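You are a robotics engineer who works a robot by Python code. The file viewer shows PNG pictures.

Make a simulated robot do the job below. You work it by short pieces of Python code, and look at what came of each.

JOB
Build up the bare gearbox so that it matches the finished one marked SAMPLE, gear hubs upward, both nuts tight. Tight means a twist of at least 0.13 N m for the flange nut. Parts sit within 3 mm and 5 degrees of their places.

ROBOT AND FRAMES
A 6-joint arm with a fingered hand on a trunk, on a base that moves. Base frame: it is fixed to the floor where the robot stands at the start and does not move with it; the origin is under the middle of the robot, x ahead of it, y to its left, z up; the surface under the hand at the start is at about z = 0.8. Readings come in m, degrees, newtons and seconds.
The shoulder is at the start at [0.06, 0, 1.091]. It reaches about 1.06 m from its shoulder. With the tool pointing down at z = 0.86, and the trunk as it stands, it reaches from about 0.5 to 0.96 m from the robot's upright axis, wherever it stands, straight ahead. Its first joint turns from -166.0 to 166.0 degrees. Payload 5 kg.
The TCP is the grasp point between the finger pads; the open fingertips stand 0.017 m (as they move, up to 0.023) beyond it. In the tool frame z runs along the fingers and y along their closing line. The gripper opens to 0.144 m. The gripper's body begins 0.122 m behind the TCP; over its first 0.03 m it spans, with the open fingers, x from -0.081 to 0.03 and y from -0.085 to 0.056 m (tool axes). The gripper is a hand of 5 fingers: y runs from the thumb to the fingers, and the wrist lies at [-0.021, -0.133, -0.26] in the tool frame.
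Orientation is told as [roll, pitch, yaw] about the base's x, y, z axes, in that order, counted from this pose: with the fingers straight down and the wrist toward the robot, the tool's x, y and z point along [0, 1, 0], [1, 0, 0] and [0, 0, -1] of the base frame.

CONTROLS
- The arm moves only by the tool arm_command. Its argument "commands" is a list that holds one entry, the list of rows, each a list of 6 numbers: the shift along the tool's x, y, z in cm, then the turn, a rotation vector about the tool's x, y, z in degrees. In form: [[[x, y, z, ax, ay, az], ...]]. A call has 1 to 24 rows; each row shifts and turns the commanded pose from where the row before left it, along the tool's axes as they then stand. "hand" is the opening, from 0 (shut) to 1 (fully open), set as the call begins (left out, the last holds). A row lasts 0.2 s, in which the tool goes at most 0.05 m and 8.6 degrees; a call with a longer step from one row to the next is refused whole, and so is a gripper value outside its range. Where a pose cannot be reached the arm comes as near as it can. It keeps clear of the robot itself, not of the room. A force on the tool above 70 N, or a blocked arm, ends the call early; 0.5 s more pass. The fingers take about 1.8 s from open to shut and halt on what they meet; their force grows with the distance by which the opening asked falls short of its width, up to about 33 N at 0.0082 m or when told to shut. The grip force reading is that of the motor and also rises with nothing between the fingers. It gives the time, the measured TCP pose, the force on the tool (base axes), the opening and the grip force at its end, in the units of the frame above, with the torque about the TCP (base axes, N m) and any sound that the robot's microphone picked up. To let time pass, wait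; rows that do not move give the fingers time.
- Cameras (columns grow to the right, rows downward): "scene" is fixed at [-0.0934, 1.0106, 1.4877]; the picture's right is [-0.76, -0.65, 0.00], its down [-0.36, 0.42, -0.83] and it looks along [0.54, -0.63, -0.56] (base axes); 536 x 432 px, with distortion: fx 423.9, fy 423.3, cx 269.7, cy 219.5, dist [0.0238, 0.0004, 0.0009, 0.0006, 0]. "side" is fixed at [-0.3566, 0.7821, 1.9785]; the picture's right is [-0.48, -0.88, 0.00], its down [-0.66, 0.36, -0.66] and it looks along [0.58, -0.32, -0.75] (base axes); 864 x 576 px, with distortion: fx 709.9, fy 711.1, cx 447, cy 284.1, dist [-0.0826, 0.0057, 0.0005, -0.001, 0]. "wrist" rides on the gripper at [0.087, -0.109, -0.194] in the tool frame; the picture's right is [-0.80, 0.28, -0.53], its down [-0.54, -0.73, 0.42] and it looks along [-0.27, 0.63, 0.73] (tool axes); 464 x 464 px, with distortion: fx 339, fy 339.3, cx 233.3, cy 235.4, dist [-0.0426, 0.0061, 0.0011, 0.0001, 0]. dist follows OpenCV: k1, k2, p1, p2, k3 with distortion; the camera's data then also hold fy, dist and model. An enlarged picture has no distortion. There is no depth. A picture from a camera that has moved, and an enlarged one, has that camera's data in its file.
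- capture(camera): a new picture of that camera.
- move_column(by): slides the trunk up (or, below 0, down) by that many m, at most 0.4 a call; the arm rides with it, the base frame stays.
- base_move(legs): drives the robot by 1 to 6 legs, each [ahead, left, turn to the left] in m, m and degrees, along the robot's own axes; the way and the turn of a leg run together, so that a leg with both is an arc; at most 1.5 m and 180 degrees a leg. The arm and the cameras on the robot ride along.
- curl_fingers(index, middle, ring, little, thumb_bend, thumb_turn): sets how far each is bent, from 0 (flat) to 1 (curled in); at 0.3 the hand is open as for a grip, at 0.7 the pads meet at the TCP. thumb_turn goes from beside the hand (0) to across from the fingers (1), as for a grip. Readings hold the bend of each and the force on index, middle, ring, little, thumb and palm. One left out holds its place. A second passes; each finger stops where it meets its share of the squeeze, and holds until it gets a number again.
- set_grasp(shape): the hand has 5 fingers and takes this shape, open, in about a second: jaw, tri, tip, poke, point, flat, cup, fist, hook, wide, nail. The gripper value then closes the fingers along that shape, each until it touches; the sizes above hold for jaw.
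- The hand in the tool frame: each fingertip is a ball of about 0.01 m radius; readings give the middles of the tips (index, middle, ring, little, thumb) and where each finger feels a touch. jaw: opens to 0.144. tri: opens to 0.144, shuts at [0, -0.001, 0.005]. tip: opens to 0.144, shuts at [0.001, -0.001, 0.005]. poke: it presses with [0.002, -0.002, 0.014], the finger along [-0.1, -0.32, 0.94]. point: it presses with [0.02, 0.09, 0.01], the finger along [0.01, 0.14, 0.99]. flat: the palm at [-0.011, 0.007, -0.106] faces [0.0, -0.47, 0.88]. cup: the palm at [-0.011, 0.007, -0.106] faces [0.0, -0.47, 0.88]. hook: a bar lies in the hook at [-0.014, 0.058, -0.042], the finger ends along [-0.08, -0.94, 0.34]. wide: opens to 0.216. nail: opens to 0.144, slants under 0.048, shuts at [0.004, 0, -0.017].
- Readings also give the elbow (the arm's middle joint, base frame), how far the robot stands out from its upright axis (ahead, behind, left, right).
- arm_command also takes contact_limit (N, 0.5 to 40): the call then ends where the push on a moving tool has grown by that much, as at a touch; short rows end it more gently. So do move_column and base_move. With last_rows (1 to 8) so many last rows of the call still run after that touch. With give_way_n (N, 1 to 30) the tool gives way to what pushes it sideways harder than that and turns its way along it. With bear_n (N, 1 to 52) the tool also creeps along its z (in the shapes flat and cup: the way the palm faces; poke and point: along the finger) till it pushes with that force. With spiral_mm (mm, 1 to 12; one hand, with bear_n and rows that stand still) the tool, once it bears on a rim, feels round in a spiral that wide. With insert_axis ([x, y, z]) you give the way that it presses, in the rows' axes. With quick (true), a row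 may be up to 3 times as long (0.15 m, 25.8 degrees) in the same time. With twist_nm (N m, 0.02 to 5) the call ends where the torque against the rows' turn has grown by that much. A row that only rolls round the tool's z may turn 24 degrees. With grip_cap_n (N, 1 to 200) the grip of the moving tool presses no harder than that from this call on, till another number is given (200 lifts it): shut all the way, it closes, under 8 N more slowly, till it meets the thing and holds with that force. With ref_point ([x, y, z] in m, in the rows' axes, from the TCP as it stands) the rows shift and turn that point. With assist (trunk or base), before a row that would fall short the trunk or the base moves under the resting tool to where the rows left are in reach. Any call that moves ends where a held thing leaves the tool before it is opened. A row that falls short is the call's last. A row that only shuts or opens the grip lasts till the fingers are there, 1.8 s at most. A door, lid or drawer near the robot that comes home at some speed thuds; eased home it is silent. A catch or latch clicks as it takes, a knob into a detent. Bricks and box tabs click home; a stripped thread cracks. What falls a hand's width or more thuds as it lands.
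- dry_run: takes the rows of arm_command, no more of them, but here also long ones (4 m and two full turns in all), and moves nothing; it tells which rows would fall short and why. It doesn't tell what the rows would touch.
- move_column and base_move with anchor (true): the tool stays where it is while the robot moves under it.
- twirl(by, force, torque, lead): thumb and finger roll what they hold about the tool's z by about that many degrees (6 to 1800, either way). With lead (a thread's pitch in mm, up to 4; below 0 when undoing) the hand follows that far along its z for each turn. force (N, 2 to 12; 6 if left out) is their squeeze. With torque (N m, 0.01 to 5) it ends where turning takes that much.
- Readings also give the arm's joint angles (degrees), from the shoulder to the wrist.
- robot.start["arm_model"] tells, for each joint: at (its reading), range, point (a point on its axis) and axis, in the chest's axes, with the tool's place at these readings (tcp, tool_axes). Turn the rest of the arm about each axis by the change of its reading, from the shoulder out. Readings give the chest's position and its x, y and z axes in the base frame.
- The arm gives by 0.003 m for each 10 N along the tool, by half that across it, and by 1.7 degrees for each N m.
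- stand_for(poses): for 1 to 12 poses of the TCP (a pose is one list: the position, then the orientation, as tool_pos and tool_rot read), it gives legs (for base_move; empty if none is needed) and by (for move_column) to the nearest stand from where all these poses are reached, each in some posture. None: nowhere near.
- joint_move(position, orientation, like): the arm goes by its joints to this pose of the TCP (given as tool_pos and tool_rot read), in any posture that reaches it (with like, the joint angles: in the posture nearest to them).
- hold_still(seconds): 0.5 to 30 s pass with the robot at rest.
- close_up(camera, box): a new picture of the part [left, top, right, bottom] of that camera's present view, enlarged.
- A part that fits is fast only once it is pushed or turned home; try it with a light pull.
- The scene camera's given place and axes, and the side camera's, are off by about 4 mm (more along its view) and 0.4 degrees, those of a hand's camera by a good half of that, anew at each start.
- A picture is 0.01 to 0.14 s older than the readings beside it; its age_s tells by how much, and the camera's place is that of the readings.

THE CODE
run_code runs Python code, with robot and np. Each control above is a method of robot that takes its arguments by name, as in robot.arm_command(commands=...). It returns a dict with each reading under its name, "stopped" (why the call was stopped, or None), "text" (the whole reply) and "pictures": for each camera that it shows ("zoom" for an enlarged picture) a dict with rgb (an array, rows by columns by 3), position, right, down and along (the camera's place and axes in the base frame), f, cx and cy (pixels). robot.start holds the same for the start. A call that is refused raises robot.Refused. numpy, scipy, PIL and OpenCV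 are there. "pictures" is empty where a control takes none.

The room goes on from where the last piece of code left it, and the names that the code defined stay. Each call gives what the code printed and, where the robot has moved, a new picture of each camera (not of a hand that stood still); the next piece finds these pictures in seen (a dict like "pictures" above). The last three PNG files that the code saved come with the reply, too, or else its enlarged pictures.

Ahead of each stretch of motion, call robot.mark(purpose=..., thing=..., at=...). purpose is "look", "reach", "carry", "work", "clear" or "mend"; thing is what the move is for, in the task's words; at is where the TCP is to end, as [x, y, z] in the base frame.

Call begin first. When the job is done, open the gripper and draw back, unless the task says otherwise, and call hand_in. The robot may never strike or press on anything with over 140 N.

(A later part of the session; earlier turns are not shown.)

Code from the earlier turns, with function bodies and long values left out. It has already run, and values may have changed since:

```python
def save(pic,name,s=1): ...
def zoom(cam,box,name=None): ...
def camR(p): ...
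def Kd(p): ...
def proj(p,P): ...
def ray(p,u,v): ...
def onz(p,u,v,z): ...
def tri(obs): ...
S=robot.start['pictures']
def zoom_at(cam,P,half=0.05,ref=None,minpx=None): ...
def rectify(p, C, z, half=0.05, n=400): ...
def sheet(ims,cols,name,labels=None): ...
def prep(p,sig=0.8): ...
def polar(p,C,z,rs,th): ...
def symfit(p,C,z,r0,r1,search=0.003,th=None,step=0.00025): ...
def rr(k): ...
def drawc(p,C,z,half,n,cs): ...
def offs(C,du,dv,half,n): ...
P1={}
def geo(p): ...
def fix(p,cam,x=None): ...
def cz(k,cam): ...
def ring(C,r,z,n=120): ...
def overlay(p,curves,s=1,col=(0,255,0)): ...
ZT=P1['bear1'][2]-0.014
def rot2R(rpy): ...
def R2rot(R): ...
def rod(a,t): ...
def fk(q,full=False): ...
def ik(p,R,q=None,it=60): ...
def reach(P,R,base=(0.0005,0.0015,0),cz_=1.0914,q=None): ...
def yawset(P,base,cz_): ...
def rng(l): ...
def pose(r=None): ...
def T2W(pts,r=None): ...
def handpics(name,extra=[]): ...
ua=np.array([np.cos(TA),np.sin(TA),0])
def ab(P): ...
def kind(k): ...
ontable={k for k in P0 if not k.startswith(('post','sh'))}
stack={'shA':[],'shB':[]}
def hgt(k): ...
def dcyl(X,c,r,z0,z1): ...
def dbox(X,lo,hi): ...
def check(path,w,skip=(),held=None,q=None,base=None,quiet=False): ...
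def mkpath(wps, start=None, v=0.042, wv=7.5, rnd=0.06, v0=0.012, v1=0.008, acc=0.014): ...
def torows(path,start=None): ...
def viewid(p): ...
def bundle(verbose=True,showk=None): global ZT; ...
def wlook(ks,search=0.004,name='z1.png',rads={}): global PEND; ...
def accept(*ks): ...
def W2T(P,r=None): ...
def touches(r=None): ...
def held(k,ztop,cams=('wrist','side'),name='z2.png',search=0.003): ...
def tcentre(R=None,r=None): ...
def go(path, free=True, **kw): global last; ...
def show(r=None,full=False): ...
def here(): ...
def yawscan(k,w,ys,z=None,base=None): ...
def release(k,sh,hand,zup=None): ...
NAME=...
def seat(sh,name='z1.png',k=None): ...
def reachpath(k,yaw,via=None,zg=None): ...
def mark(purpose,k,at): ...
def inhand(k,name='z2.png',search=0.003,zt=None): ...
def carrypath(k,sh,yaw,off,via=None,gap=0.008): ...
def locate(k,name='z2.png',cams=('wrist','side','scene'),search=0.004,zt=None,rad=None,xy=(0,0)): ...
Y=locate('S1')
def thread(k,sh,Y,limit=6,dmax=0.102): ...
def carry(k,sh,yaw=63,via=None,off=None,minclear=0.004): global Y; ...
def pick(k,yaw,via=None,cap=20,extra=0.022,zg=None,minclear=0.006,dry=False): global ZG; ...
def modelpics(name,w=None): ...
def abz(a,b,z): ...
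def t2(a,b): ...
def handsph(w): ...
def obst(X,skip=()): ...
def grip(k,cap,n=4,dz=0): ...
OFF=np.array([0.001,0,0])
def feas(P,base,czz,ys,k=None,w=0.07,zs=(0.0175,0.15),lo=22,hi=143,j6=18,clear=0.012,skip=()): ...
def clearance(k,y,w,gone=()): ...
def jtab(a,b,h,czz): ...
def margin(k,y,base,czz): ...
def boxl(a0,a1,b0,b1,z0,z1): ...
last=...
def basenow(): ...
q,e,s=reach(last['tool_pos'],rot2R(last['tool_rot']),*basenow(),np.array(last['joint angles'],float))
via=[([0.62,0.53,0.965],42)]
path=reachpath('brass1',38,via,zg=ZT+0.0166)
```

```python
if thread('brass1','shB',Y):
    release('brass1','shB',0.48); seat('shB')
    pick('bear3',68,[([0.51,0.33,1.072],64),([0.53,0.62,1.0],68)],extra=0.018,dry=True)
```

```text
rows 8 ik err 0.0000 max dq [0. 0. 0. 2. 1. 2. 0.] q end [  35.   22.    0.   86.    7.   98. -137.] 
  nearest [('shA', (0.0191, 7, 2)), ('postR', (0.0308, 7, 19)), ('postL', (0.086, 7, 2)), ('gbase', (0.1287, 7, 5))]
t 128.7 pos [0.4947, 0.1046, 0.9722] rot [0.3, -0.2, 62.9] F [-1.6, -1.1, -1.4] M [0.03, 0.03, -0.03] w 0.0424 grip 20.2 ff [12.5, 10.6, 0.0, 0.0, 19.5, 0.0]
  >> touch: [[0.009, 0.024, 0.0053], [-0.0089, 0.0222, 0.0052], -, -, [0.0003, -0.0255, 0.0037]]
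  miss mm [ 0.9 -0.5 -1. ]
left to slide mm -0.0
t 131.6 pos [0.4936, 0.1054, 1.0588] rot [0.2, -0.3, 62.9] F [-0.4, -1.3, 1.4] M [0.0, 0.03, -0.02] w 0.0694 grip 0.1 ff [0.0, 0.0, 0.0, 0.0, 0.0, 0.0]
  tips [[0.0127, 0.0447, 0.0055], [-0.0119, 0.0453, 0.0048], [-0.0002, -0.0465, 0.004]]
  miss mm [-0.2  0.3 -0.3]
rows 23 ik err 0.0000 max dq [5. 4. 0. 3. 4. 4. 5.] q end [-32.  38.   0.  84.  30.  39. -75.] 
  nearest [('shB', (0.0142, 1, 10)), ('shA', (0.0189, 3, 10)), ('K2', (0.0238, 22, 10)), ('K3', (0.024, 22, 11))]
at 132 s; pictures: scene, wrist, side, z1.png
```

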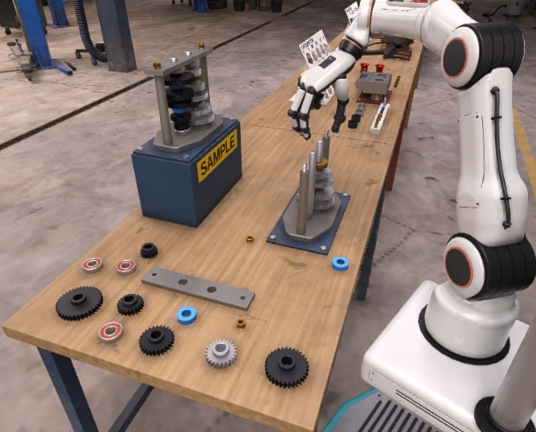

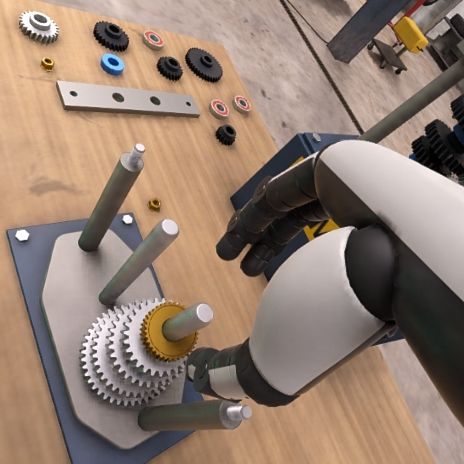

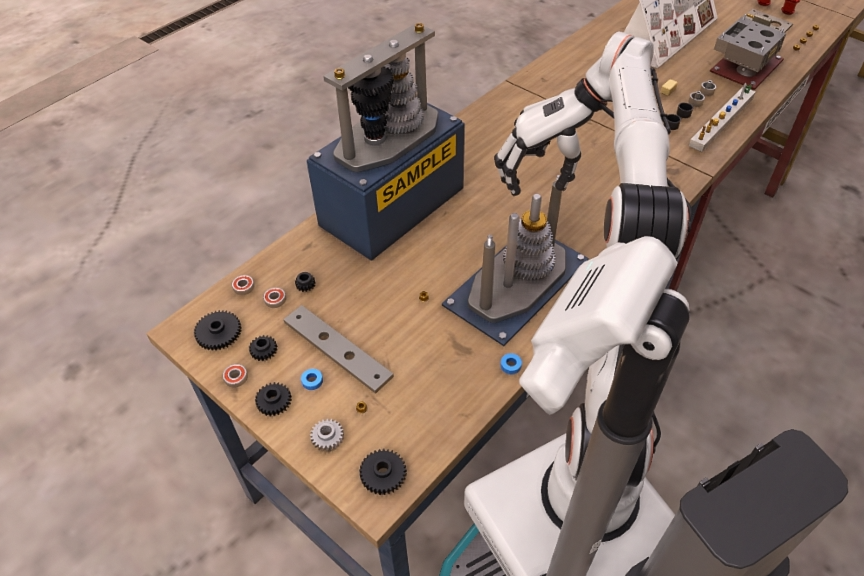

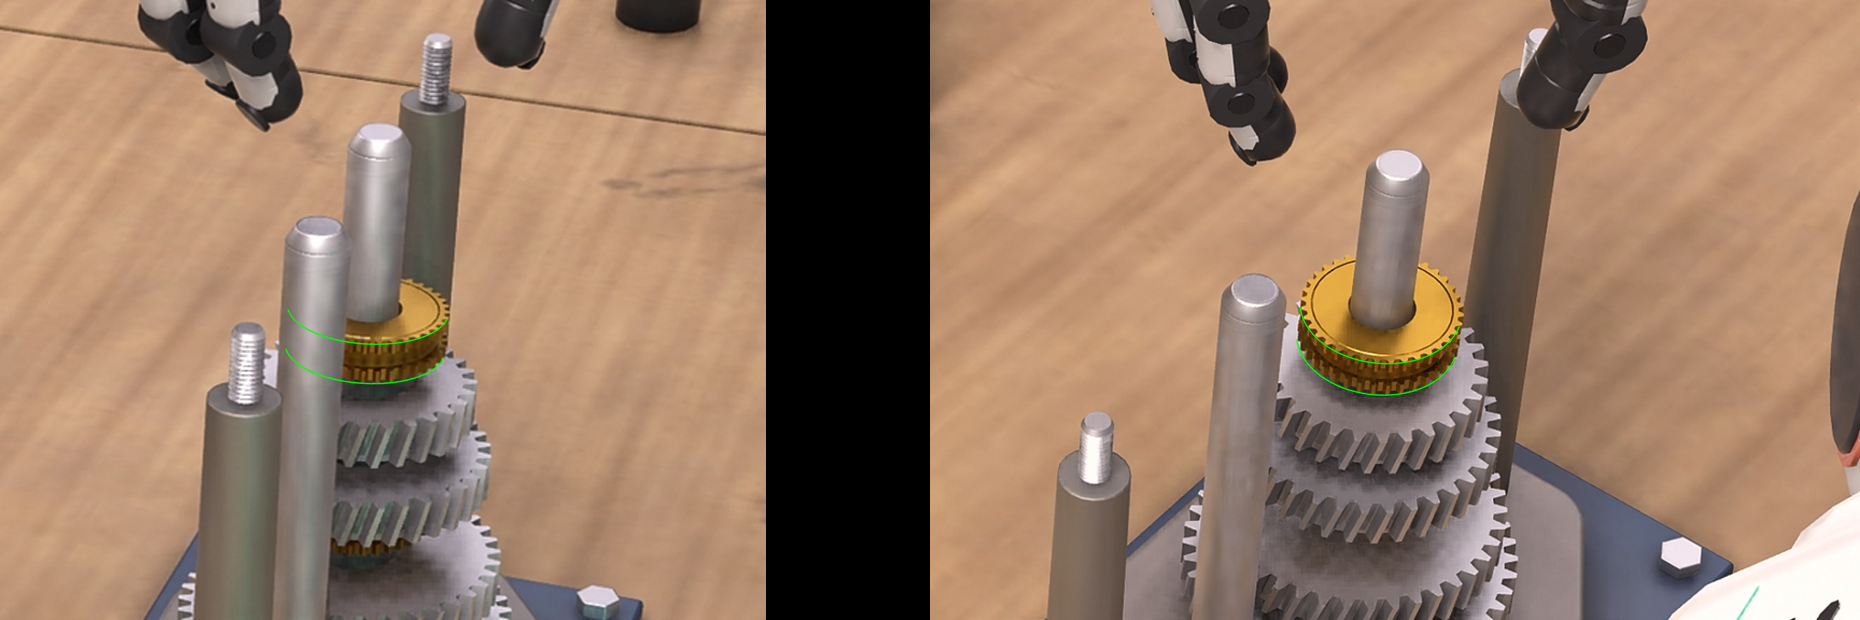

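```python
print('room left for the bearing (mm):',75-57,'by tooth tips,',75-54,'by the felt rim; bearing radius 23.5')
p=fix(zoom_at('side',[P1['sA'][0],P1['sA'][1]-0.02,1.05],0.04),'side'); save(p,'z1.png')
def lean_ok(P,rpy,base,czz,zs):
    q=np.array([30,10,0,125,-30,40,40.]); out=[]
    for z in zs:
        q,e,s=reach([P[0],P[1],z],rot2R(rpy),base,czz,q); out.append((round(e,3),q[[0,1,3,4,5,6]].round(0).astype(int).tolist()))
    return out
base,_=basenow()
for czz in (1.0,0.9,0.8):
    for yaw in (-62,):
        print('chest',czz,'yaw',yaw)
        for o in lean_ok(P1['shB'],[35,0,yaw],base,czz,(1.07,1.0,0.93,0.865)): print('    ',o)
        for ab_,y in (((0.50,-0.30),-62),((0.50,-0.30),-90),((0.64,-0.28),-62),((0.68,-0.12),-62),((0.75,0.22),-30),((0.62,0.22),-30)):
            print('   park',ab_,y,lean_ok(abz(*ab_,0),[35,0,y],base,czz,(1.07,0.95,0.826))[::2])
```

```text
room left for the bearing (mm): 18 by tooth tips, 21 by the felt rim; bearing radius 23.5
chest 1.0 yaw -62
     (np.float64(0.0), [29, -17, 124, 0, 29, 33])
     (np.float64(0.0), [29, -14, 131, 8, 16, 30])
     (np.float64(0.0), [29, -8, 136, 51, 4, -7])
     (np.float64(0.0), [29, 0, 139, 158, 11, -117])
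   park (0.5, -0.3) -62 [(np.float64(0.0), [45, 14, 91, 20, 37, 1]), (np.float64(0.0), [45, 30, 105, 93, 17, -66])]
   park (0.5, -0.3) -90 [(np.float64(0.0), [34, 10, 96, -39, 35, 79]), (np.float64(0.0), [34, 27, 110, -110, 17, 164])]
   park (0.64, -0.28) -62 [(np.float64(0.0), [31, 23, 78, 1, 35, 28]), (np.float64(0.0), [31, 37, 93, 73, 6, -31])]
   park (0.68, -0.12) -62 [(np.float64(0.0), [16, 9, 96, -23, 31, 60]), (np.float64(0.055), [16, 26, 110, -132, 10, 172])]
   park (0.75, 0.22) -30 [(np.float64(0.0), [-11, 1, 106, -14, 28, 51]), (np.float64(0.0), [-11, 20, 121, 20, -12, 38])]
   park (0.62, 0.22) -30 [(np.float64(0.0), [-7, -20, 126, -7, 29, 42]), (np.float64(0.0), [-7, 4, 143, 5, -19, 54])]
chest 0.9 yaw -62
     (np.float64(0.0), [29, -19, 111, -7, 45, 31])
     (np.float64(0.0), [29, -18, 120, -2, 34, 33])
     (np.float64(0.0), [29, -16, 128, 4, 22, 32])
     (np.float64(0.0), [29, -11, 134, 18, 10, 24])
   park (0.5, -0.3) -62 [(np.float64(0.0), [45, 13, 77, 8, 51, 7]), (np.float64(0.0), [45, 21, 102, 52, 20, -25])]
   park (0.5, -0.3) -90 [(np.float64(0.0), [34, 9, 83, -35, 50, 65]), (np.float64(0.0), [34, 17, 107, -66, 19, 118])]
   park (0.64, -0.28) -62 [(np.float64(0.0), [31, 24, 63, -7, 52, 26]), (np.float64(0.0), [31, 29, 89, 18, 15, 20])]
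   park (0.68, -0.12) -62 [(np.float64(0.0), [16, 8, 83, -22, 46, 51]), (np.float64(0.0), [16, 17, 107, -47, 11, 96])]
   park (0.75, 0.22) -30 [(np.float64(0.0), [-11, -1, 94, -16, 44, 44]), (np.float64(0.0), [-11, 9, 118, -39, 6, 87])]
   park (0.62, 0.22) -30 [(np.float64(0.0), [-7, -21, 113, -12, 46, 38]), (np.float64(0.0), [-7, -10, 139, -1, 2, 49])]
chest 0.8 yaw -62
     (np.float64(0.0), [29, -16, 94, -13, 61, 28])
     (np.float64(0.0), [29, -18, 106, -9, 50, 30])
     (np.float64(0.0), [29, -19, 116, -4, 39, 32])
     (np.float64(0.0), [29, -17, 124, 0, 28, 33])
   park (0.5, -0.3) -62 [(np.float64(0.0), [45, 17, 57, -2, 69, 8]), (np.float64(0.0), [45, 15, 95, 27, 31, -4])]
   park (0.5, -0.3) -90 [(np.float64(0.0), [34, 12, 64, -36, 67, 53]), (np.float64(0.0), [34, 11, 100, -43, 29, 88])]
   park (0.64, -0.28) -62 [(np.float64(0.0), [31, 32, 36, -15, 75, 22]), (np.float64(0.0), [31, 24, 82, 4, 29, 27])]
   park (0.68, -0.12) -62 [(np.float64(0.0), [16, 12, 65, -25, 64, 42]), (np.float64(0.0), [16, 11, 100, -25, 24, 66])]
   park (0.75, 0.22) -30 [(np.float64(0.0), [-11, 2, 77, -20, 61, 38]), (np.float64(0.0), [-11, 3, 111, -15, 21, 56])]
   park (0.62, 0.22) -30 [(np.float64(0.0), [-7, -18, 96, -17, 62, 33]), (np.float64(0.0), [-7, -18, 131, -5, 21, 44])]
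at 132 s; pictures: z1.png
```

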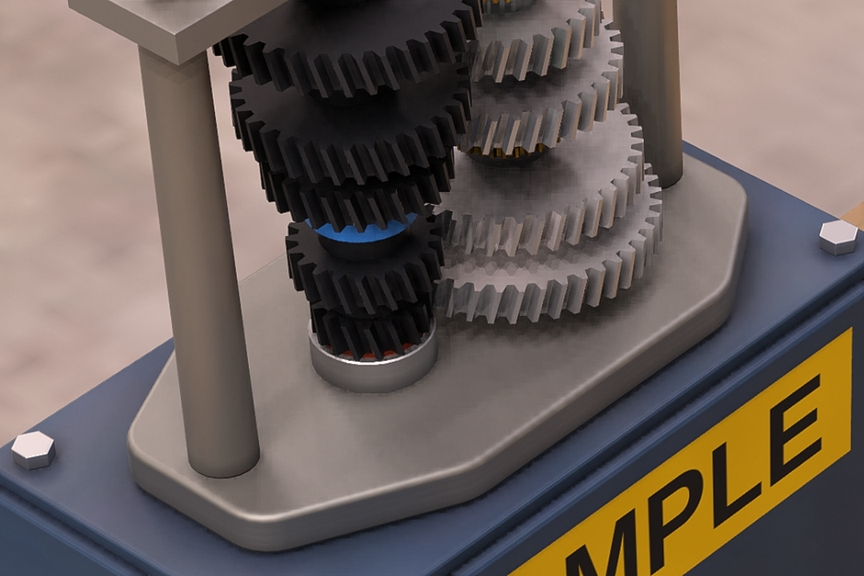

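```python
MEND=True
def mark(purpose,k,at):
    nm='cover plate' if k=='plate' else NAME.get(kind(k),k)
    robot.mark(purpose='mend' if MEND else purpose,thing=nm,at=[round(float(x),4) for x in at])
X=P1['shB']; p,R=here()
zg=ZT+0.026+sum(hgt(s) for s in stack['shB'][:5])+0.0162
path=mkpath([([X[0]+0.0008,X[1],1.0],63),([X[0]+0.0008,X[1],zg],63)],start=here(),v0=0.004,v1=0.004,acc=0.006,v=0.025)
e,near,q=check(path,0.092,skip=('shB','on_S4'))
assert near[0][1][0]>0.003
mark('mend','S4',path[-1][0]); go(path,hand=0.64)
grip('S4',28)
```

```text
rows 9 ik err 0.0000 max dq [0. 1. 0. 2. 2. 3. 0.] q end [  36.   23.    0.   88.    9.   94. -137.] 
  nearest [('on_S3', (0.0121, 8, 10)), ('on_brass1', (0.0186, 5, 10)), ('shA', (0.0197, 8, 2)), ('postR', (0.0214, 8, 19))]
t 133.6 pos [0.4933, 0.1031, 0.944] rot [-0.1, 0.0, 62.8] F [-0.5, 0.3, -0.8] M [-0.03, -0.02, -0.02] w 0.0892 grip 0.0 ff [0.0, 0.0, 0.1, 0.0, 0.0, 0.0]
  tips [[0.0134, 0.0567, 0.006], [-0.0115, 0.0562, 0.0051], [0.0, -0.0558, 0.0037]]
  miss mm [ 1.  -1.2 -1.3]
t 135.4 pos [0.4935, 0.1034, 0.9441] rot [-0.1, 0.0, 62.8] F [0.0, 1.0, -0.1] M [0.05, -0.04, -0.04] w 0.0583 grip 27.8 ff [13.7, 11.9, 0.1, 0.1, 25.3, 0.0]
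  tips [[0.013, 0.0399, 0.0055], [-0.0117, 0.0388, 0.0054], [-0.0004, -0.0416, 0.0043]]
  >> mean force: [0.36, 0.48, -0.06]
  >> touch: [[0.011, 0.0334, 0.0063], [-0.0096, 0.0322, 0.0056], -, -, [-0.0014, -0.0333, 0.0033]]
  miss mm [ 0.8 -0.5 -0.7]
touch centre mm [2.6 0.5] radius 34.0
at 135 s; pictures: scene, wrist, side
```

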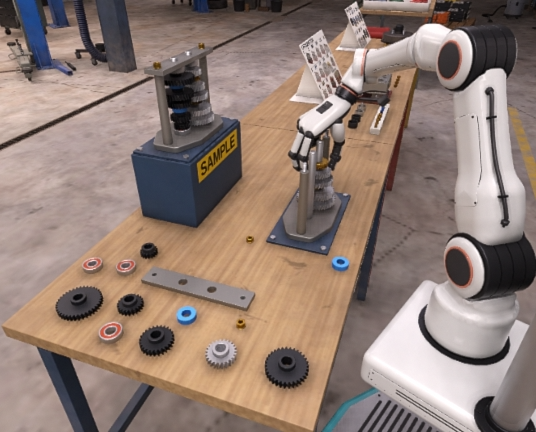

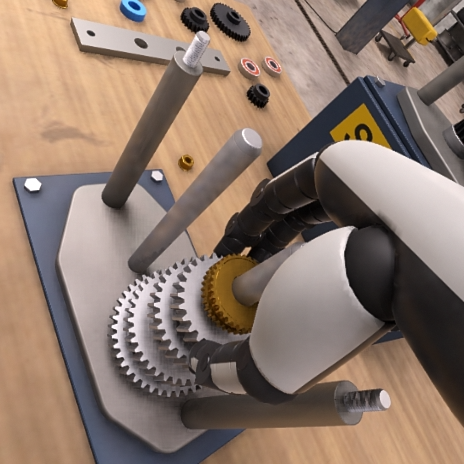

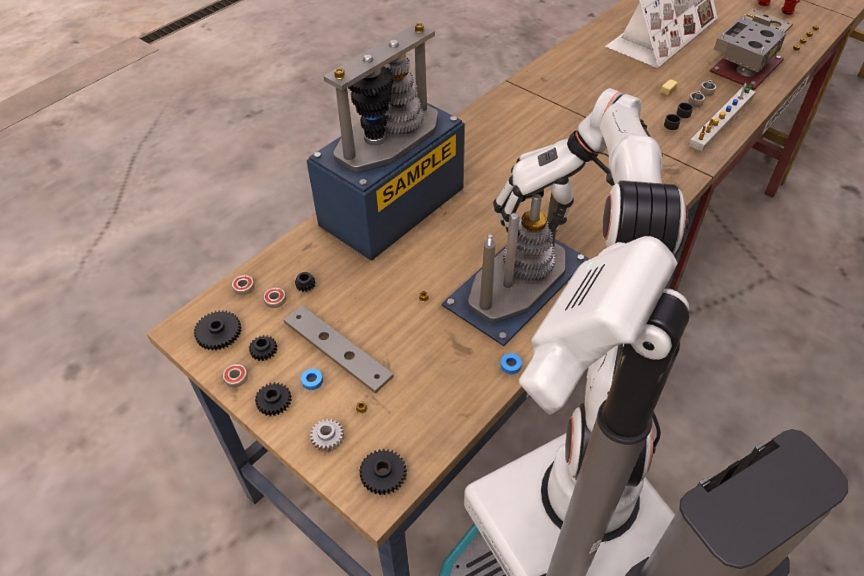

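```python
p,R=here(); y0=R2rot(R)[2]
stack['shB']=stack['shB'][:5]
path=mkpath([([p[0],p[1],1.06],y0)],start=here(),v=0.016,v0=0.003,acc=0.005,v1=0.008)
mark('mend','S4',path[-1][0]); go(path,free=False)
if not last['stopped'] and -9<last['ft_force'][2]<-4:
    PK=abz(0.63,0.225,0)
    path=mkpath([([0.515,0.16,1.078],63),([PK[0],PK[1]-0.03,1.06],63),([PK[0],PK[1],0.93],63),([PK[0],PK[1],ZT+0.0168],63)],start=here(),v=0.035,acc=0.008,v0=0.005,v1=0.003)
    e,near,q=check(path,0.074,held=0.037); assert near[0][1][0]>0.004
    mark('mend','S4',path[-1][0]); go(path)
```

```text
t 137.9 pos [0.4924, 0.1039, 1.0599] rot [-0.1, 0.0, 62.8] F [-0.8, -0.1, -5.9] M [-0.01, -0.04, -0.03] w 0.0574 grip 27.9 ff [13.3, 11.9, 0.0, 0.0, 25.2, 0.1]
  >> touch: [[0.0104, 0.0325, 0.0063], [-0.0103, 0.0331, 0.0046], -, -, [-0.001, -0.0329, 0.0033]]
  miss mm [-0.3  0.  -0.1]
rows 20 ik err 0.0000 max dq [4. 3. 0. 4. 4. 5. 4.] q end [   0.   19.    0.  113.   40.   49. -115.] 
  nearest [('shB', (0.0141, 1, 47)), ('postL', (0.0147, 19, 60)), ('shA', (0.0235, 2, 36)), ('postR', (0.0402, 0, 45))]
t 142.1 pos [0.5107, 0.4329, 0.8175] rot [-0.1, 0.0, 63.3] F [-0.1, 0.4, -1.6] M [0.1, -0.03, 0.04] w 0.0566 grip 28.0 ff [18.3, 13.8, 0.1, 0.0, 26.7, 0.0]
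  >> touch: [[0.0118, 0.0341, 0.0079], [-0.0089, 0.0323, 0.0057], -, -, [-0.0014, -0.0339, 0.0044]]
  miss mm [0.1 0.6 0.6]
at 142 s; pictures: scene, wrist, side
```

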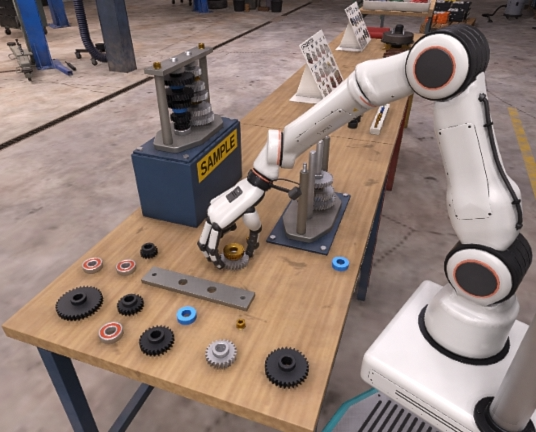

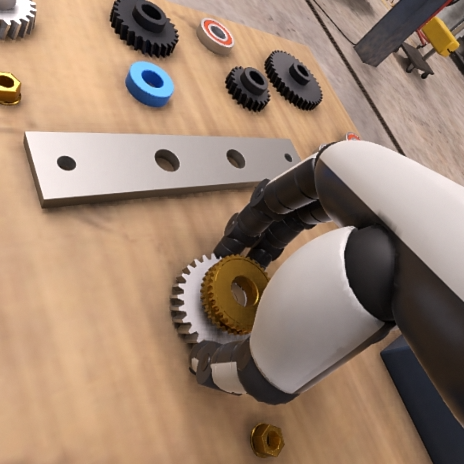

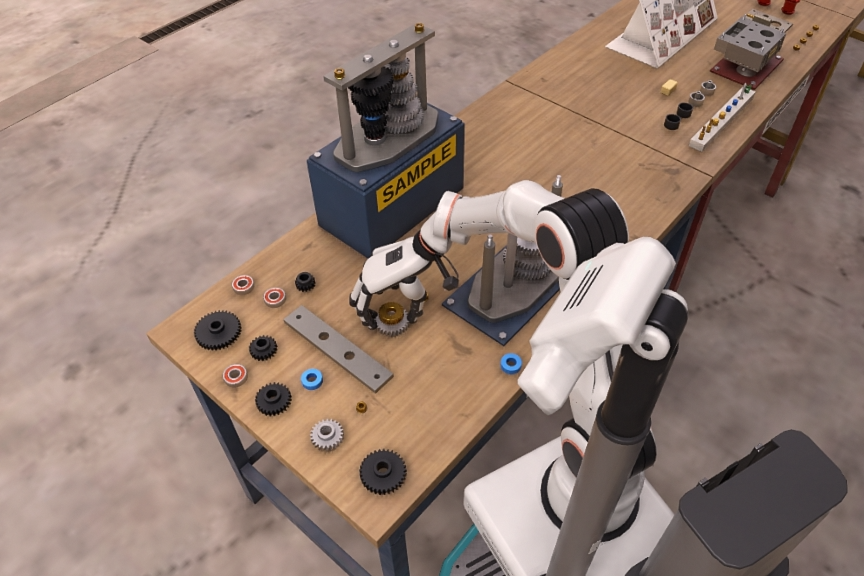

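```python
p,R=here(); y0=R2rot(R)[2]
P1['S4p']=np.array([p[0],p[1],ZT+0.025])
path=[(p,R)]*2+mkpath([([p[0],p[1],0.95],y0),([0.51,0.36,1.08],45)],start=here(),v0=0.006)
check(path,0.09)
mark('mend','S3',path[-1][0]); go(path,hand=0.63)
last=robot.set_grasp(shape='nail'); show(full=True); print(last['fingertips'],last['bend'])
```

```text
rows 12 ik err 0.0000 max dq [2. 3. 0. 2. 5. 4. 5.] q end [  7.  -1.   0.  98.  12.  73. -83.] 
  nearest [('postL', (0.0151, 1, 44)), ('plate', (0.0364, 0, 1)), ('nut2', (0.046, 1, 10)), ('gbase', (0.0517, 1, 11))]
t 147.0 pos [0.5099, 0.3605, 1.0766] rot [0.1, -0.1, 45.0] F [-0.2, -0.1, 0.0] M [0.03, 0.03, -0.01] w 0.091 grip 0.1 ff [0.1, 0.0, 0.1, 0.0, 0.0, 0.0]
  tips [[0.0118, 0.0551, 0.0058], [-0.0122, 0.055, 0.0058], [0.0002, -0.0556, 0.0044]]
  miss mm [-0.1  0.5 -3.4]
t 147.9 pos [0.5102, 0.3594, 1.0786] rot [0.0, -0.1, 45.0] F [-0.8, -0.3, 0.7] M [0.01, -0.01, -0.01] w 0.1367 grip 0.0 ff [0.0, 0.0, 0.0, 0.0, 0.0, 0.1]
  tips [[0.004, 0.081, 0.0037], [-0.0123, -0.0049, -0.0636], [0.0001, -0.0821, 0.0024]]
[[0.004, 0.081, 0.0037], [-0.0123, -0.0049, -0.0636], [-0.035, -0.0103, -0.0788], [-0.0516, -0.0119, -0.0879], [0.0001, -0.0821, 0.0024]] [0.31, 0.91, 0.95, 0.96, 0.31, 0.98]
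at 148 s; pictures: scene, wrist, side
```

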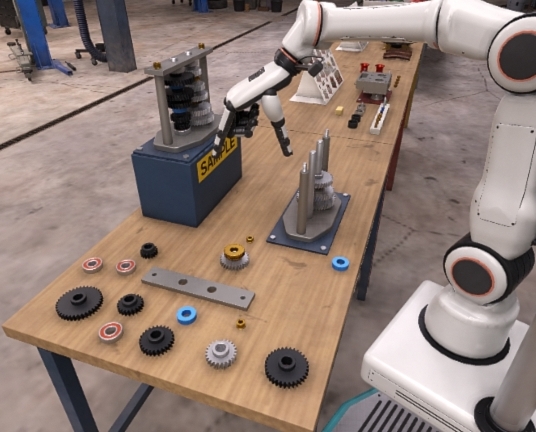

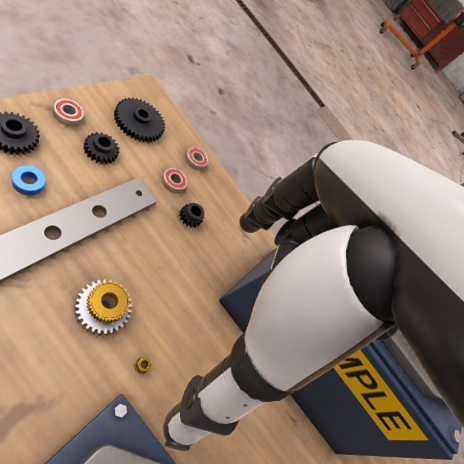

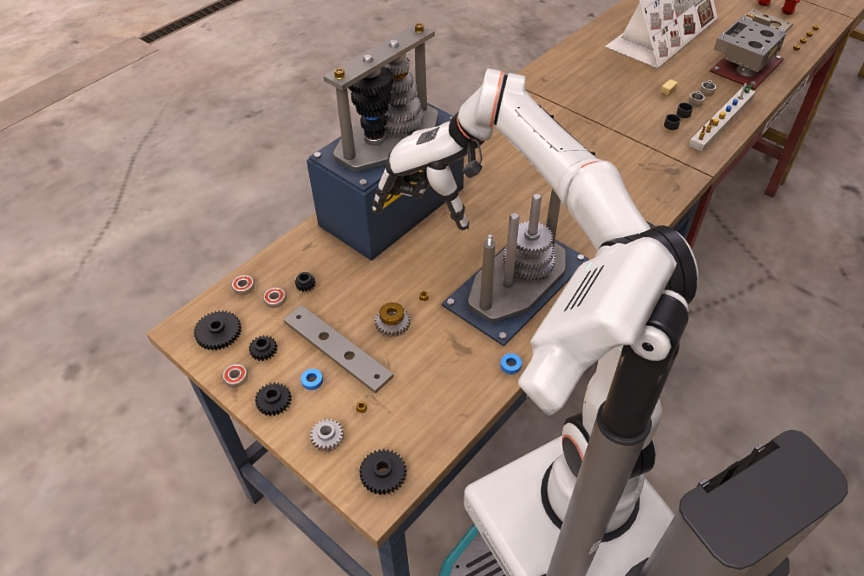

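```python
p,R=here(); go([(p,R)],hand=0.305); print(last['fingertips'],last['bend'])
def gridpic(cam,half=0.05,c=(0,0,-0.025),x=0.002,H=800):
    ref=fix(robot.capture(camera=cam)['pictures'][cam],cam)
    p=fix(zoom_at(cam,T2W(c)[0],half,ref=ref),cam); cv=[]
    for z in np.arange(-0.04,0.0101,0.01): cv.append(T2W([[x,-0.05,z],[x,0.05,z]]))
    for y in np.arange(-0.05,0.0501,0.01): cv.append(T2W([[x,y,-0.04],[x,y,0.01]]))
    for t in (last['fingertips'][0],last['fingertips'][4]):
        cc=T2W(t)[0]; a=np.linspace(0,2*np.pi,30); cv.append(cc+0.001*(np.outer(np.cos(a),p['right'])+np.outer(np.sin(a),p['down'])))
    return overlay(p,cv,H/p['rgb'].shape[0])
save(gridpic('scene',0.05),'z1.png'); save(gridpic('wrist',0.05),'z2.png'); handpics('z3.png')
```

```text
t 150.3 pos [0.5102, 0.3594, 1.0785] rot [0.0, -0.1, 45.0] F [0.5, 0.4, -0.2] M [0.01, -0.02, 0.0] w 0.0425 grip 0.1 ff [0.1, 0.0, 0.0, 0.0, 0.0, 0.1]
  tips [[0.0017, 0.0323, -0.0152], [-0.0118, -0.0047, -0.0667], [0.0013, -0.0335, -0.0184]]
  >> mean force: [0.17, 0.08, 0.1]
  miss mm [ 0.2 -0.8 -0.2]
[[0.0017, 0.0323, -0.0152], [-0.0118, -0.0047, -0.0667], [-0.035, -0.0105, -0.0783], [-0.0518, -0.0116, -0.0864], [0.0013, -0.0335, -0.0184]] [0.68, 0.93, 0.95, 0.96, 0.48, 1.0]
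at 150 s; pictures: scene, wrist, side, z1.png, z2.png, z3.png
```

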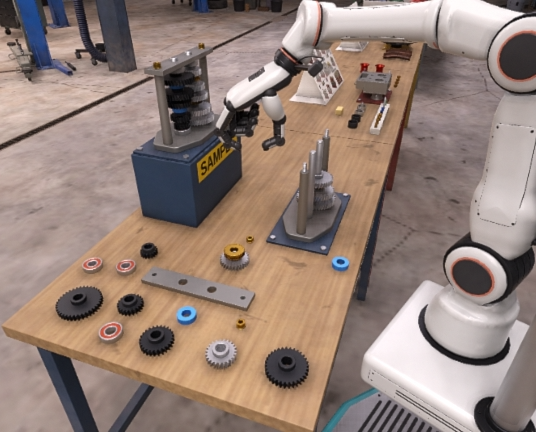

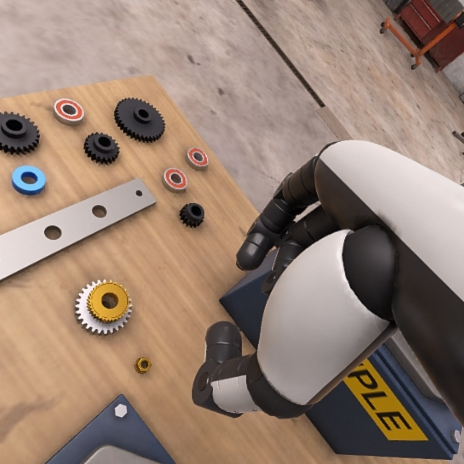

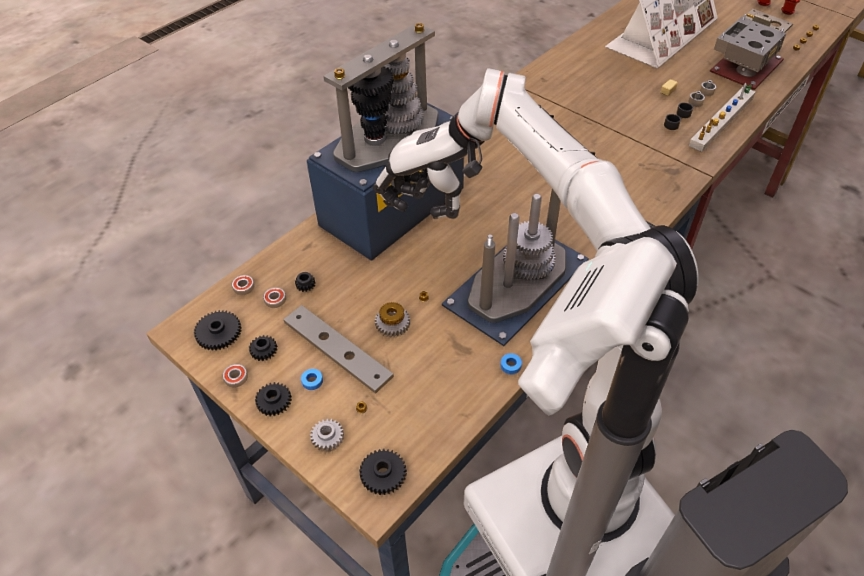

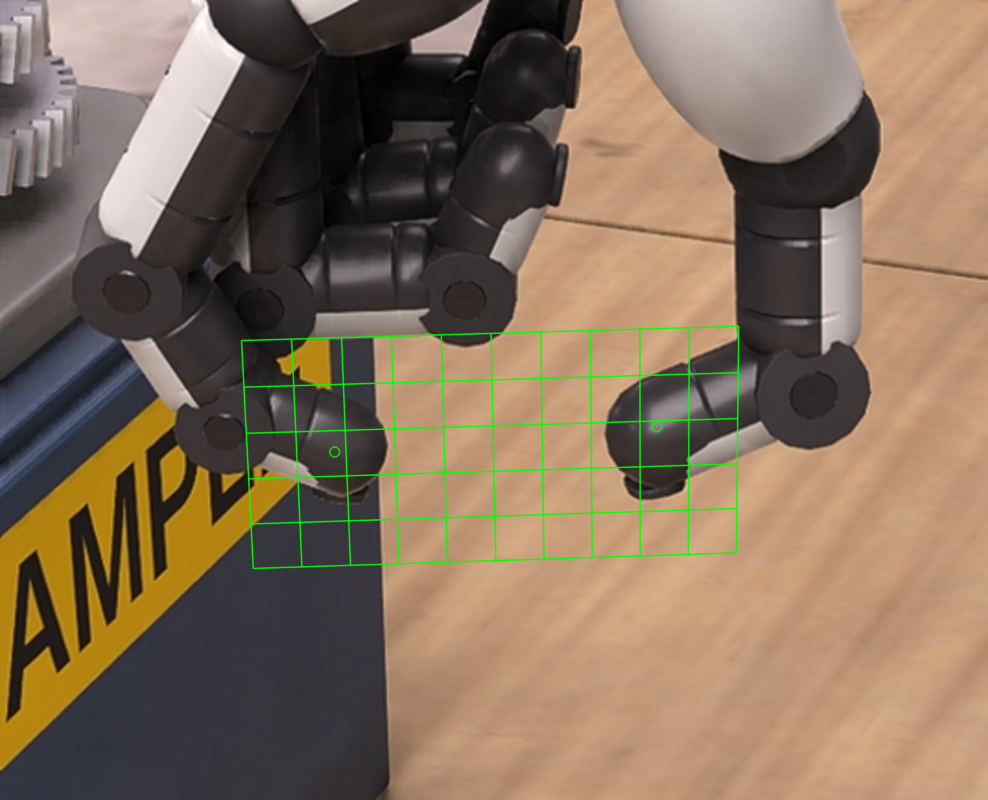

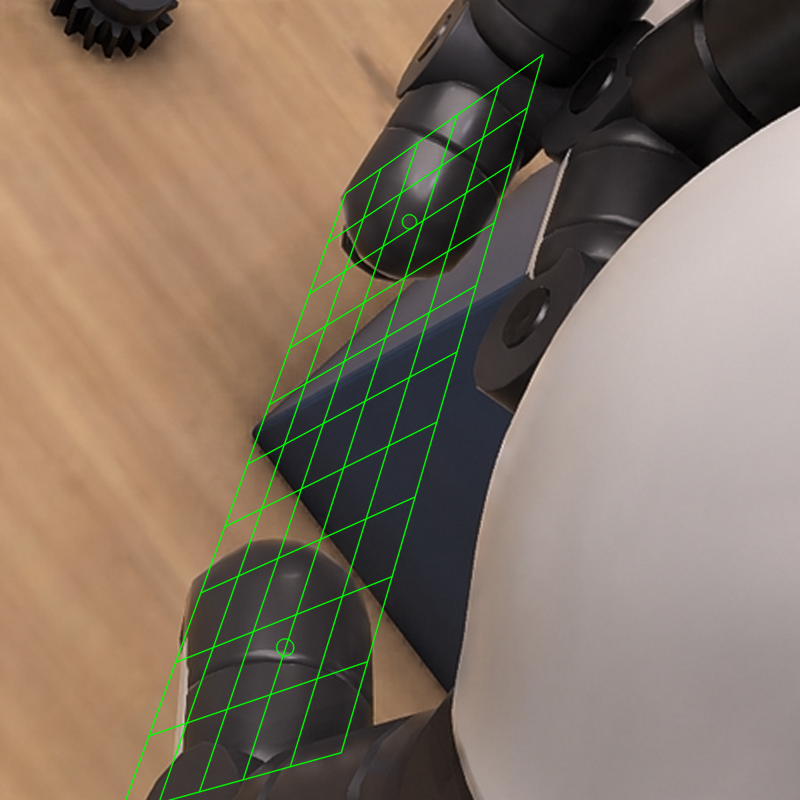

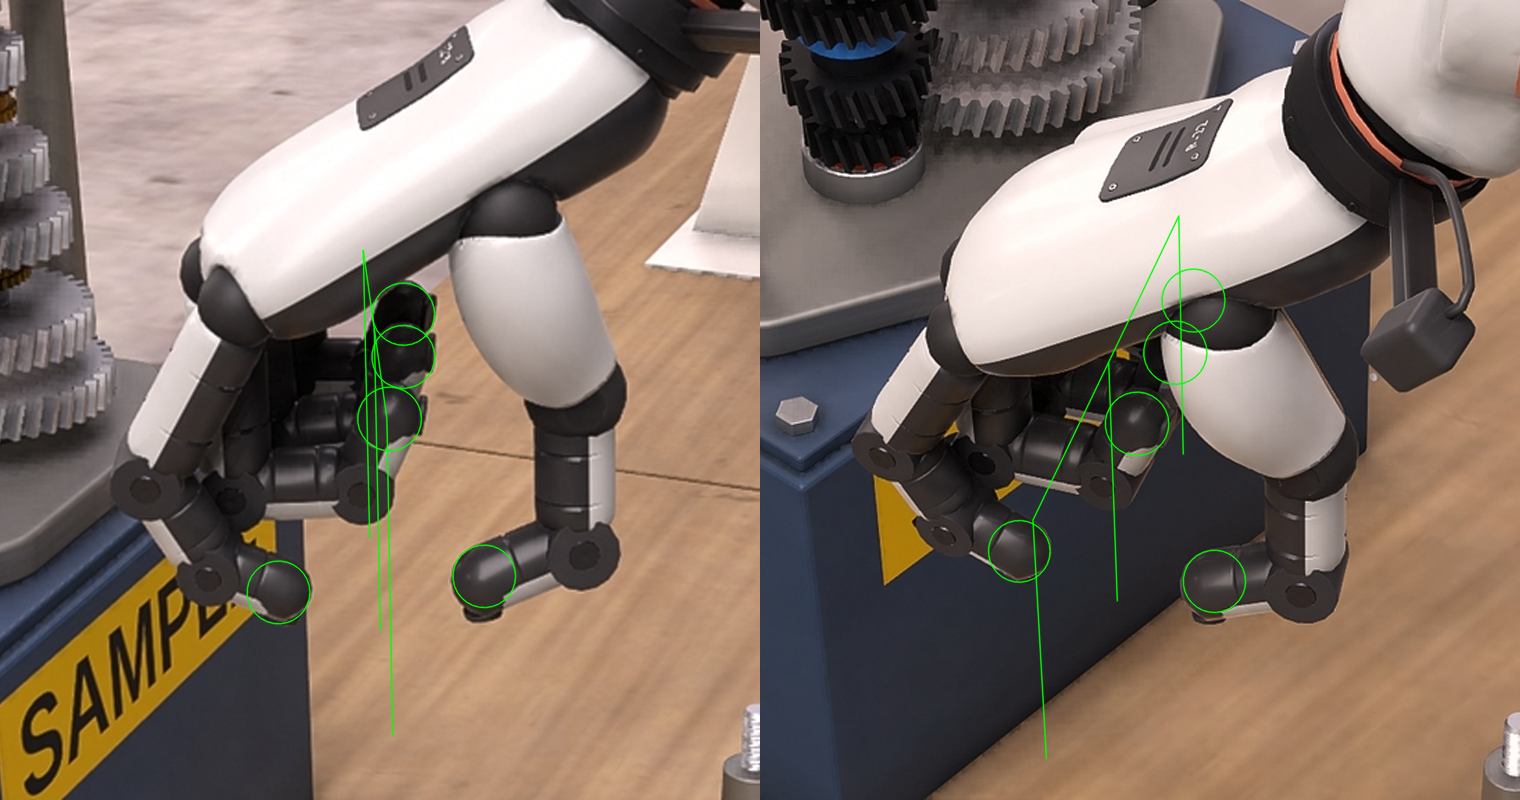

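```python
def scan(P,rpy,base,czz,zs,q=None):
    q=np.array([35,0,0,120,-30,40,40.]) if q is None else q; out=[]
    for z in zs:
        q,e,s=reach([P[0],P[1],z],rot2R(rpy),base,czz,q); out.append(('' if e<1e-3 else 'X')+str(q[[0,1,3,4,5,6]].round(0).astype(int).tolist()))
    return ' '.join(out)
base,_=basenow()
for czz in (1.0,0.85,0.72):
    print('chest',czz)
    for yaw in (-69.4,-55):
        print('  B',yaw,scan(P1['shB'],[68,0,yaw],base,czz,(1.06,0.96,0.865)))
    for b_ in (-0.12,-0.275,-0.40,-0.51):
        print('  park',b_,scan(abz(0.371,b_,0),[68,0,-69.4],base,czz,(1.06,0.95,0.825)))
```

```text
chest 1.0
  B -69.4 [36, -19, 145, 128, 28, -74] X[36, -4, 147, 141, 47, -101] X[36, 16, 147, 141, 69, -117]
  B -55 [47, -10, 138, 94, 49, -63] [47, 3, 142, 107, 58, -89] [47, 20, 141, 113, 70, -109]
  park -0.12 [64, -19, 145, 89, 51, -62] X[64, -2, 147, 105, 61, -92] X[64, 25, 147, 110, 80, -120]
  park -0.275 [66, 6, 120, 87, 53, -61] [66, 18, 123, 99, 59, -83] [66, 36, 121, 106, 68, -103]
  park -0.4 [67, 24, 95, 80, 53, -52] [67, 33, 99, 91, 56, -70] [67, 47, 97, 99, 61, -86]
  park -0.51 [67, 42, 67, 70, 54, -38] [67, 49, 71, 81, 54, -53] [67, 61, 69, 89, 55, -67]
chest 0.85
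  B -69.4 [36, -28, 129, 63, 21, -2] [36, -23, 141, 112, 22, -53] X[36, -13, 147, 137, 36, -88]
  B -55 [47, -20, 123, 67, 47, -27] [47, -15, 134, 85, 47, -50] [47, -5, 140, 101, 52, -75]
  park -0.12 [64, -28, 129, 63, 52, -26] [64, -22, 141, 82, 50, -51] X[64, -6, 147, 102, 58, -85]
  park -0.275 [66, -2, 107, 66, 53, -32] [66, 3, 117, 82, 52, -53] [66, 15, 123, 96, 57, -78]
  park -0.4 [67, 18, 82, 61, 55, -26] [67, 22, 93, 76, 53, -45] [67, 31, 98, 89, 55, -66]
  park -0.51 [67, 40, 49, 51, 60, -14] [67, 41, 63, 65, 54, -32] [67, 48, 70, 78, 53, -50]
chest 0.72
  B -69.4 [36, -27, 111, 27, 34, 30] [36, -28, 126, 52, 23, 9] [36, -26, 137, 95, 20, -35]
  B -55 [46, -19, 105, 47, 55, -4] [47, -20, 120, 61, 49, -21] [47, -17, 131, 78, 46, -42]
  park -0.12 [64, -27, 110, 45, 59, -6] [64, -28, 127, 60, 52, -22] [64, -23, 141, 81, 50, -50]
  park -0.275 [66, -2, 89, 48, 60, -10] [66, -2, 104, 63, 54, -28] [66, 3, 117, 81, 52, -52]
  park -0.4 [67, 20, 61, 44, 63, -6] [67, 18, 80, 59, 56, -23] [67, 22, 92, 75, 53, -44]
  park -0.51 X[67, 54, 7, 29, 76, 9] X[55, 51, 27, -163, 164, -166] X[50, 47, 27, -163, 164, -166]
at 150 s; pictures: none, as the robot has not moved
```

```python
_htri=handsph; SHAPE='tip'
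def handsph(w):
    H=_htri(w)
    if SHAPE=='tri': return H
    h=w/2+0.01
    H[0]=(0.002,h,0.006,0.0105); H[1,0]=0.004; H[2,0]=0.009; H[3,0]=0.012
    H[5]=(-0.012,-0.005,-0.066,0.0105); H[6]=(-0.012,0.005,-0.048,0.0125); H[7]=(-0.014,0.043,-0.047,0.0135); H[8]=(-0.015,0.044,-0.075,0.012)
    H[10]=(0.001,-h,0.004,0.0105)
    if SHAPE=='nail' and w<0.06:
        H[0]=(0.002,h,-0.016,0.0115); H[1]=(0.004,h+0.022,-0.023,0.012); H[2]=(0.009,h*0.7+0.048,-0.052,0.014); H[3]=(0.012,0.057,-0.078,0.013)
        H[10]=(0.001,-h,-0.017,0.012); H[11]=(0.002,-h-0.031,-0.025,0.014); H[12]=(0.006,-0.064,-0.074,0.017); H[13]=(0.013,-0.05,-0.098,0.024)
    return H
ontable.add('S4'); P1['S4']=P1['S4p']
mark('mend','S3',last['tool_pos']); last=robot.set_grasp(shape='tip'); show(full=True)
base,_=basenow(); X=P1['shB']
for czz in (1.0,0.9):
  for yaw in (-62,-58):
    print(czz,yaw,scan(X,[68,0,yaw],base,czz,(1.06,0.96,0.865)))
path=mkpath([([0.50,0.23,1.11],[22,0,-10]),([X[0],X[1],1.085],[68,0,-60])],start=here())
for czz in (1.0,0.9): check(path,0.046,base=(base,czz),q=reach(*here(),base,czz,np.array(last['joint angles'],float))[0])
```

```text
t 151.2 pos [0.5102, 0.3594, 1.0785] rot [0.0, -0.1, 45.0] F [0.0, -0.4, 0.0] M [0.0, 0.01, 0.01] w 0.1332 grip 0.0 ff [0.1, 0.0, 0.0, 0.0, 0.1, 0.0]
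  tips [[0.0004, 0.0777, 0.0047], [-0.0118, -0.0047, -0.0667], [0.0014, -0.08, 0.0041]]
1.0 -62 [42, -15, 142, 107, 39, -65] [42, -1, 146, 122, 52, -93] [42, 18, 146, 126, 69, -113]
1.0 -58 [45, -12, 139, 99, 45, -64] [45, 1, 144, 113, 55, -90] [45, 19, 143, 118, 69, -110]
0.9 -62 [42, -22, 133, 81, 34, -33] [42, -15, 142, 107, 39, -65] [42, -1, 146, 122, 51, -92]
0.9 -58 [45, -20, 131, 78, 41, -36] [45, -12, 139, 99, 45, -64] [45, 1, 144, 113, 55, -89]
rows 20 ik err 0.0000 max dq [ 3.  1.  0.  4. 12.  3.  6.] q end [ 44. -16.   0. 139.  97.  40. -57.] 
  nearest [('shB', (0.0494, 17, 0)), ('shA', (0.0499, 16, 10)), ('postR', (0.0552, 19, 1)), ('postL', (0.0626, 6, 10))]
rows 20 ik err 0.0000 max dq [3. 2. 0. 5. 9. 5. 6.] q end [ 44. -22.   0. 129.  74.  38. -27.] 
  nearest [('shB', (0.0494, 17, 0)), ('shA', (0.0499, 16, 10)), ('postR', (0.0552, 19, 1)), ('postL', (0.0626, 6, 10))]
at 151 s; pictures: scene, wrist, side
```

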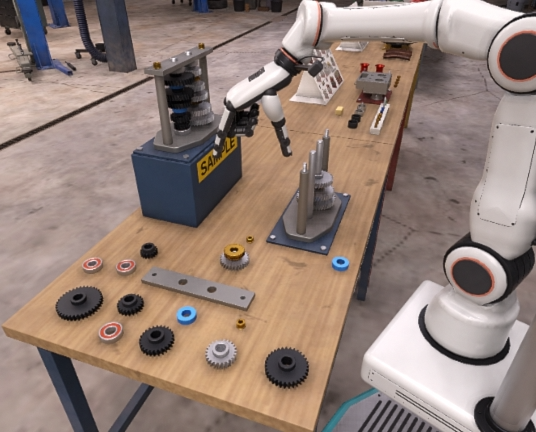

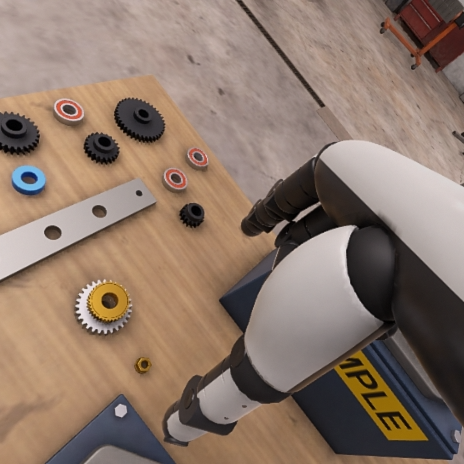

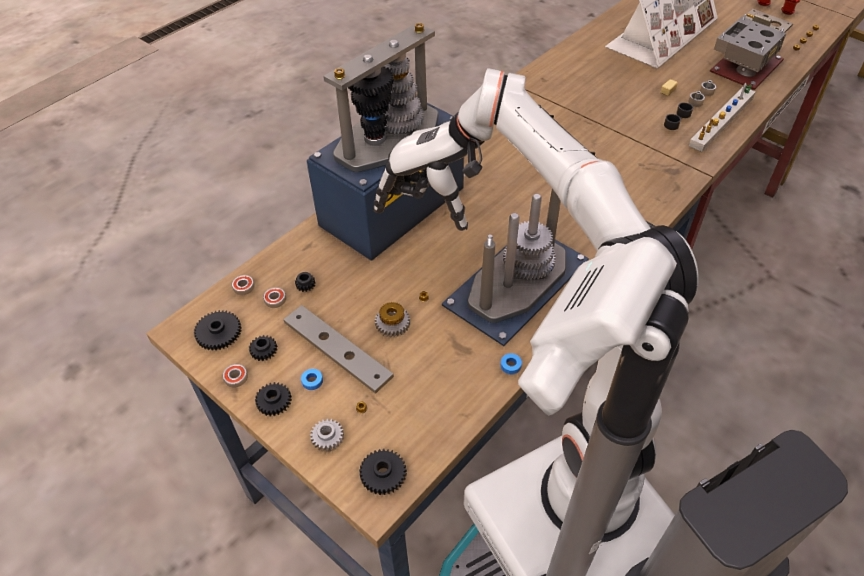

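```python
LEAN=[68,0,-59]; RL=rot2R(LEAN)
PC=np.array([0.0015,-0.001,0.0045])          # middle between the two pads, tool frame
def tcp_for(C,R=None): return np.array(C,float)-(RL if R is None else R)@PC
e=tcp_for([X[0],X[1],1.105])
path=mkpath([([0.50,0.23,1.115],[22,0,-10]),(e,LEAN)],start=here())
check(path,0.046); d=robot.dry_run(commands=[torows(path,here())]); print(d['text'][:120])
assert d['text'].startswith('every row')
mark('mend','S3',e); go(path,hand=0.33); print(last['fingertips'],last['joint angles'])
def sidepics(name,c=(-0.02,0,-0.05),half=0.09,cv=[],H=720,cams=('scene','side'),sph=False):
    ims=[]
    for cam in cams:
        ref=fix(robot.capture(camera=cam)['pictures'][cam],cam) if cam=='wrist' else fix(S[cam],cam)
        p=fix(zoom_at(cam,T2W(c)[0],half,ref=ref),cam); L=list(cv)
        if sph:
            for s in handsph(last['gripper_width']):
                cc=T2W(s[:3])[0]; a=np.linspace(0,2*np.pi,30); L.append(cc+s[3]*(np.outer(np.cos(a),p['right'])+np.outer(np.sin(a),p['down'])))
        im=overlay(p,L,H/p['rgb'].shape[0]); x=im.shape[1]//2; hw=min(x,440); ims.append(im[:,x-hw:x+hw])
    sheet(ims,len(ims),name)
cv=[np.array([T2W(PC)[0]+[0,0,dz],T2W(PC)[0]+[0,0,dz]-0.14*ua]) for dz in (0,-0.011,-0.025,-0.04)]
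sidepics('z1.png',cv=cv); sidepics('z2.png',sph=True)
```

```text
rows 20 ik err 0.0000 max dq [ 3.  1.  0.  4. 10.  3.  6.] q end [ 45. -17.   0. 137.  91.  41. -51.] 
  nearest [('postL', (0.0657, 5, 10)), ('shA', (0.067, 15, 10)), ('shB', (0.0674, 16, 0)), ('postR', (0.0721, 19, 14))]
every row is in reach
fingertips at the last pose, as now bent (base frame): [[0.532, 0.033, 1.105], [0.427, 0.071, 1.12
t 158.4 pos [0.488, 0.101, 1.1078] rot [68.0, -0.3, -58.7] F [0.1, -0.1, 0.2] M [0.0, -0.01, 0.03] w 0.0473 grip 0.0 ff [0.0, 0.1, 0.2, 0.0, 0.0, 0.1]
  tips [[0.0013, 0.0329, 0.0053], [-0.0118, -0.0047, -0.0667], [-0.0005, -0.0352, 0.0045]]
  miss mm [0.  0.  2.5]
[[0.0013, 0.0329, 0.0053], [-0.0118, -0.0047, -0.0667], [-0.0337, -0.0102, -0.0788], [-0.0523, -0.0118, -0.0875], [-0.0005, -0.0352, 0.0045]] [45.4, -17.0, 0.0, 136.3, 90.4, 41.9, -51.2]
at 158 s; pictures: scene, wrist, side, z1.png, z2.png
```

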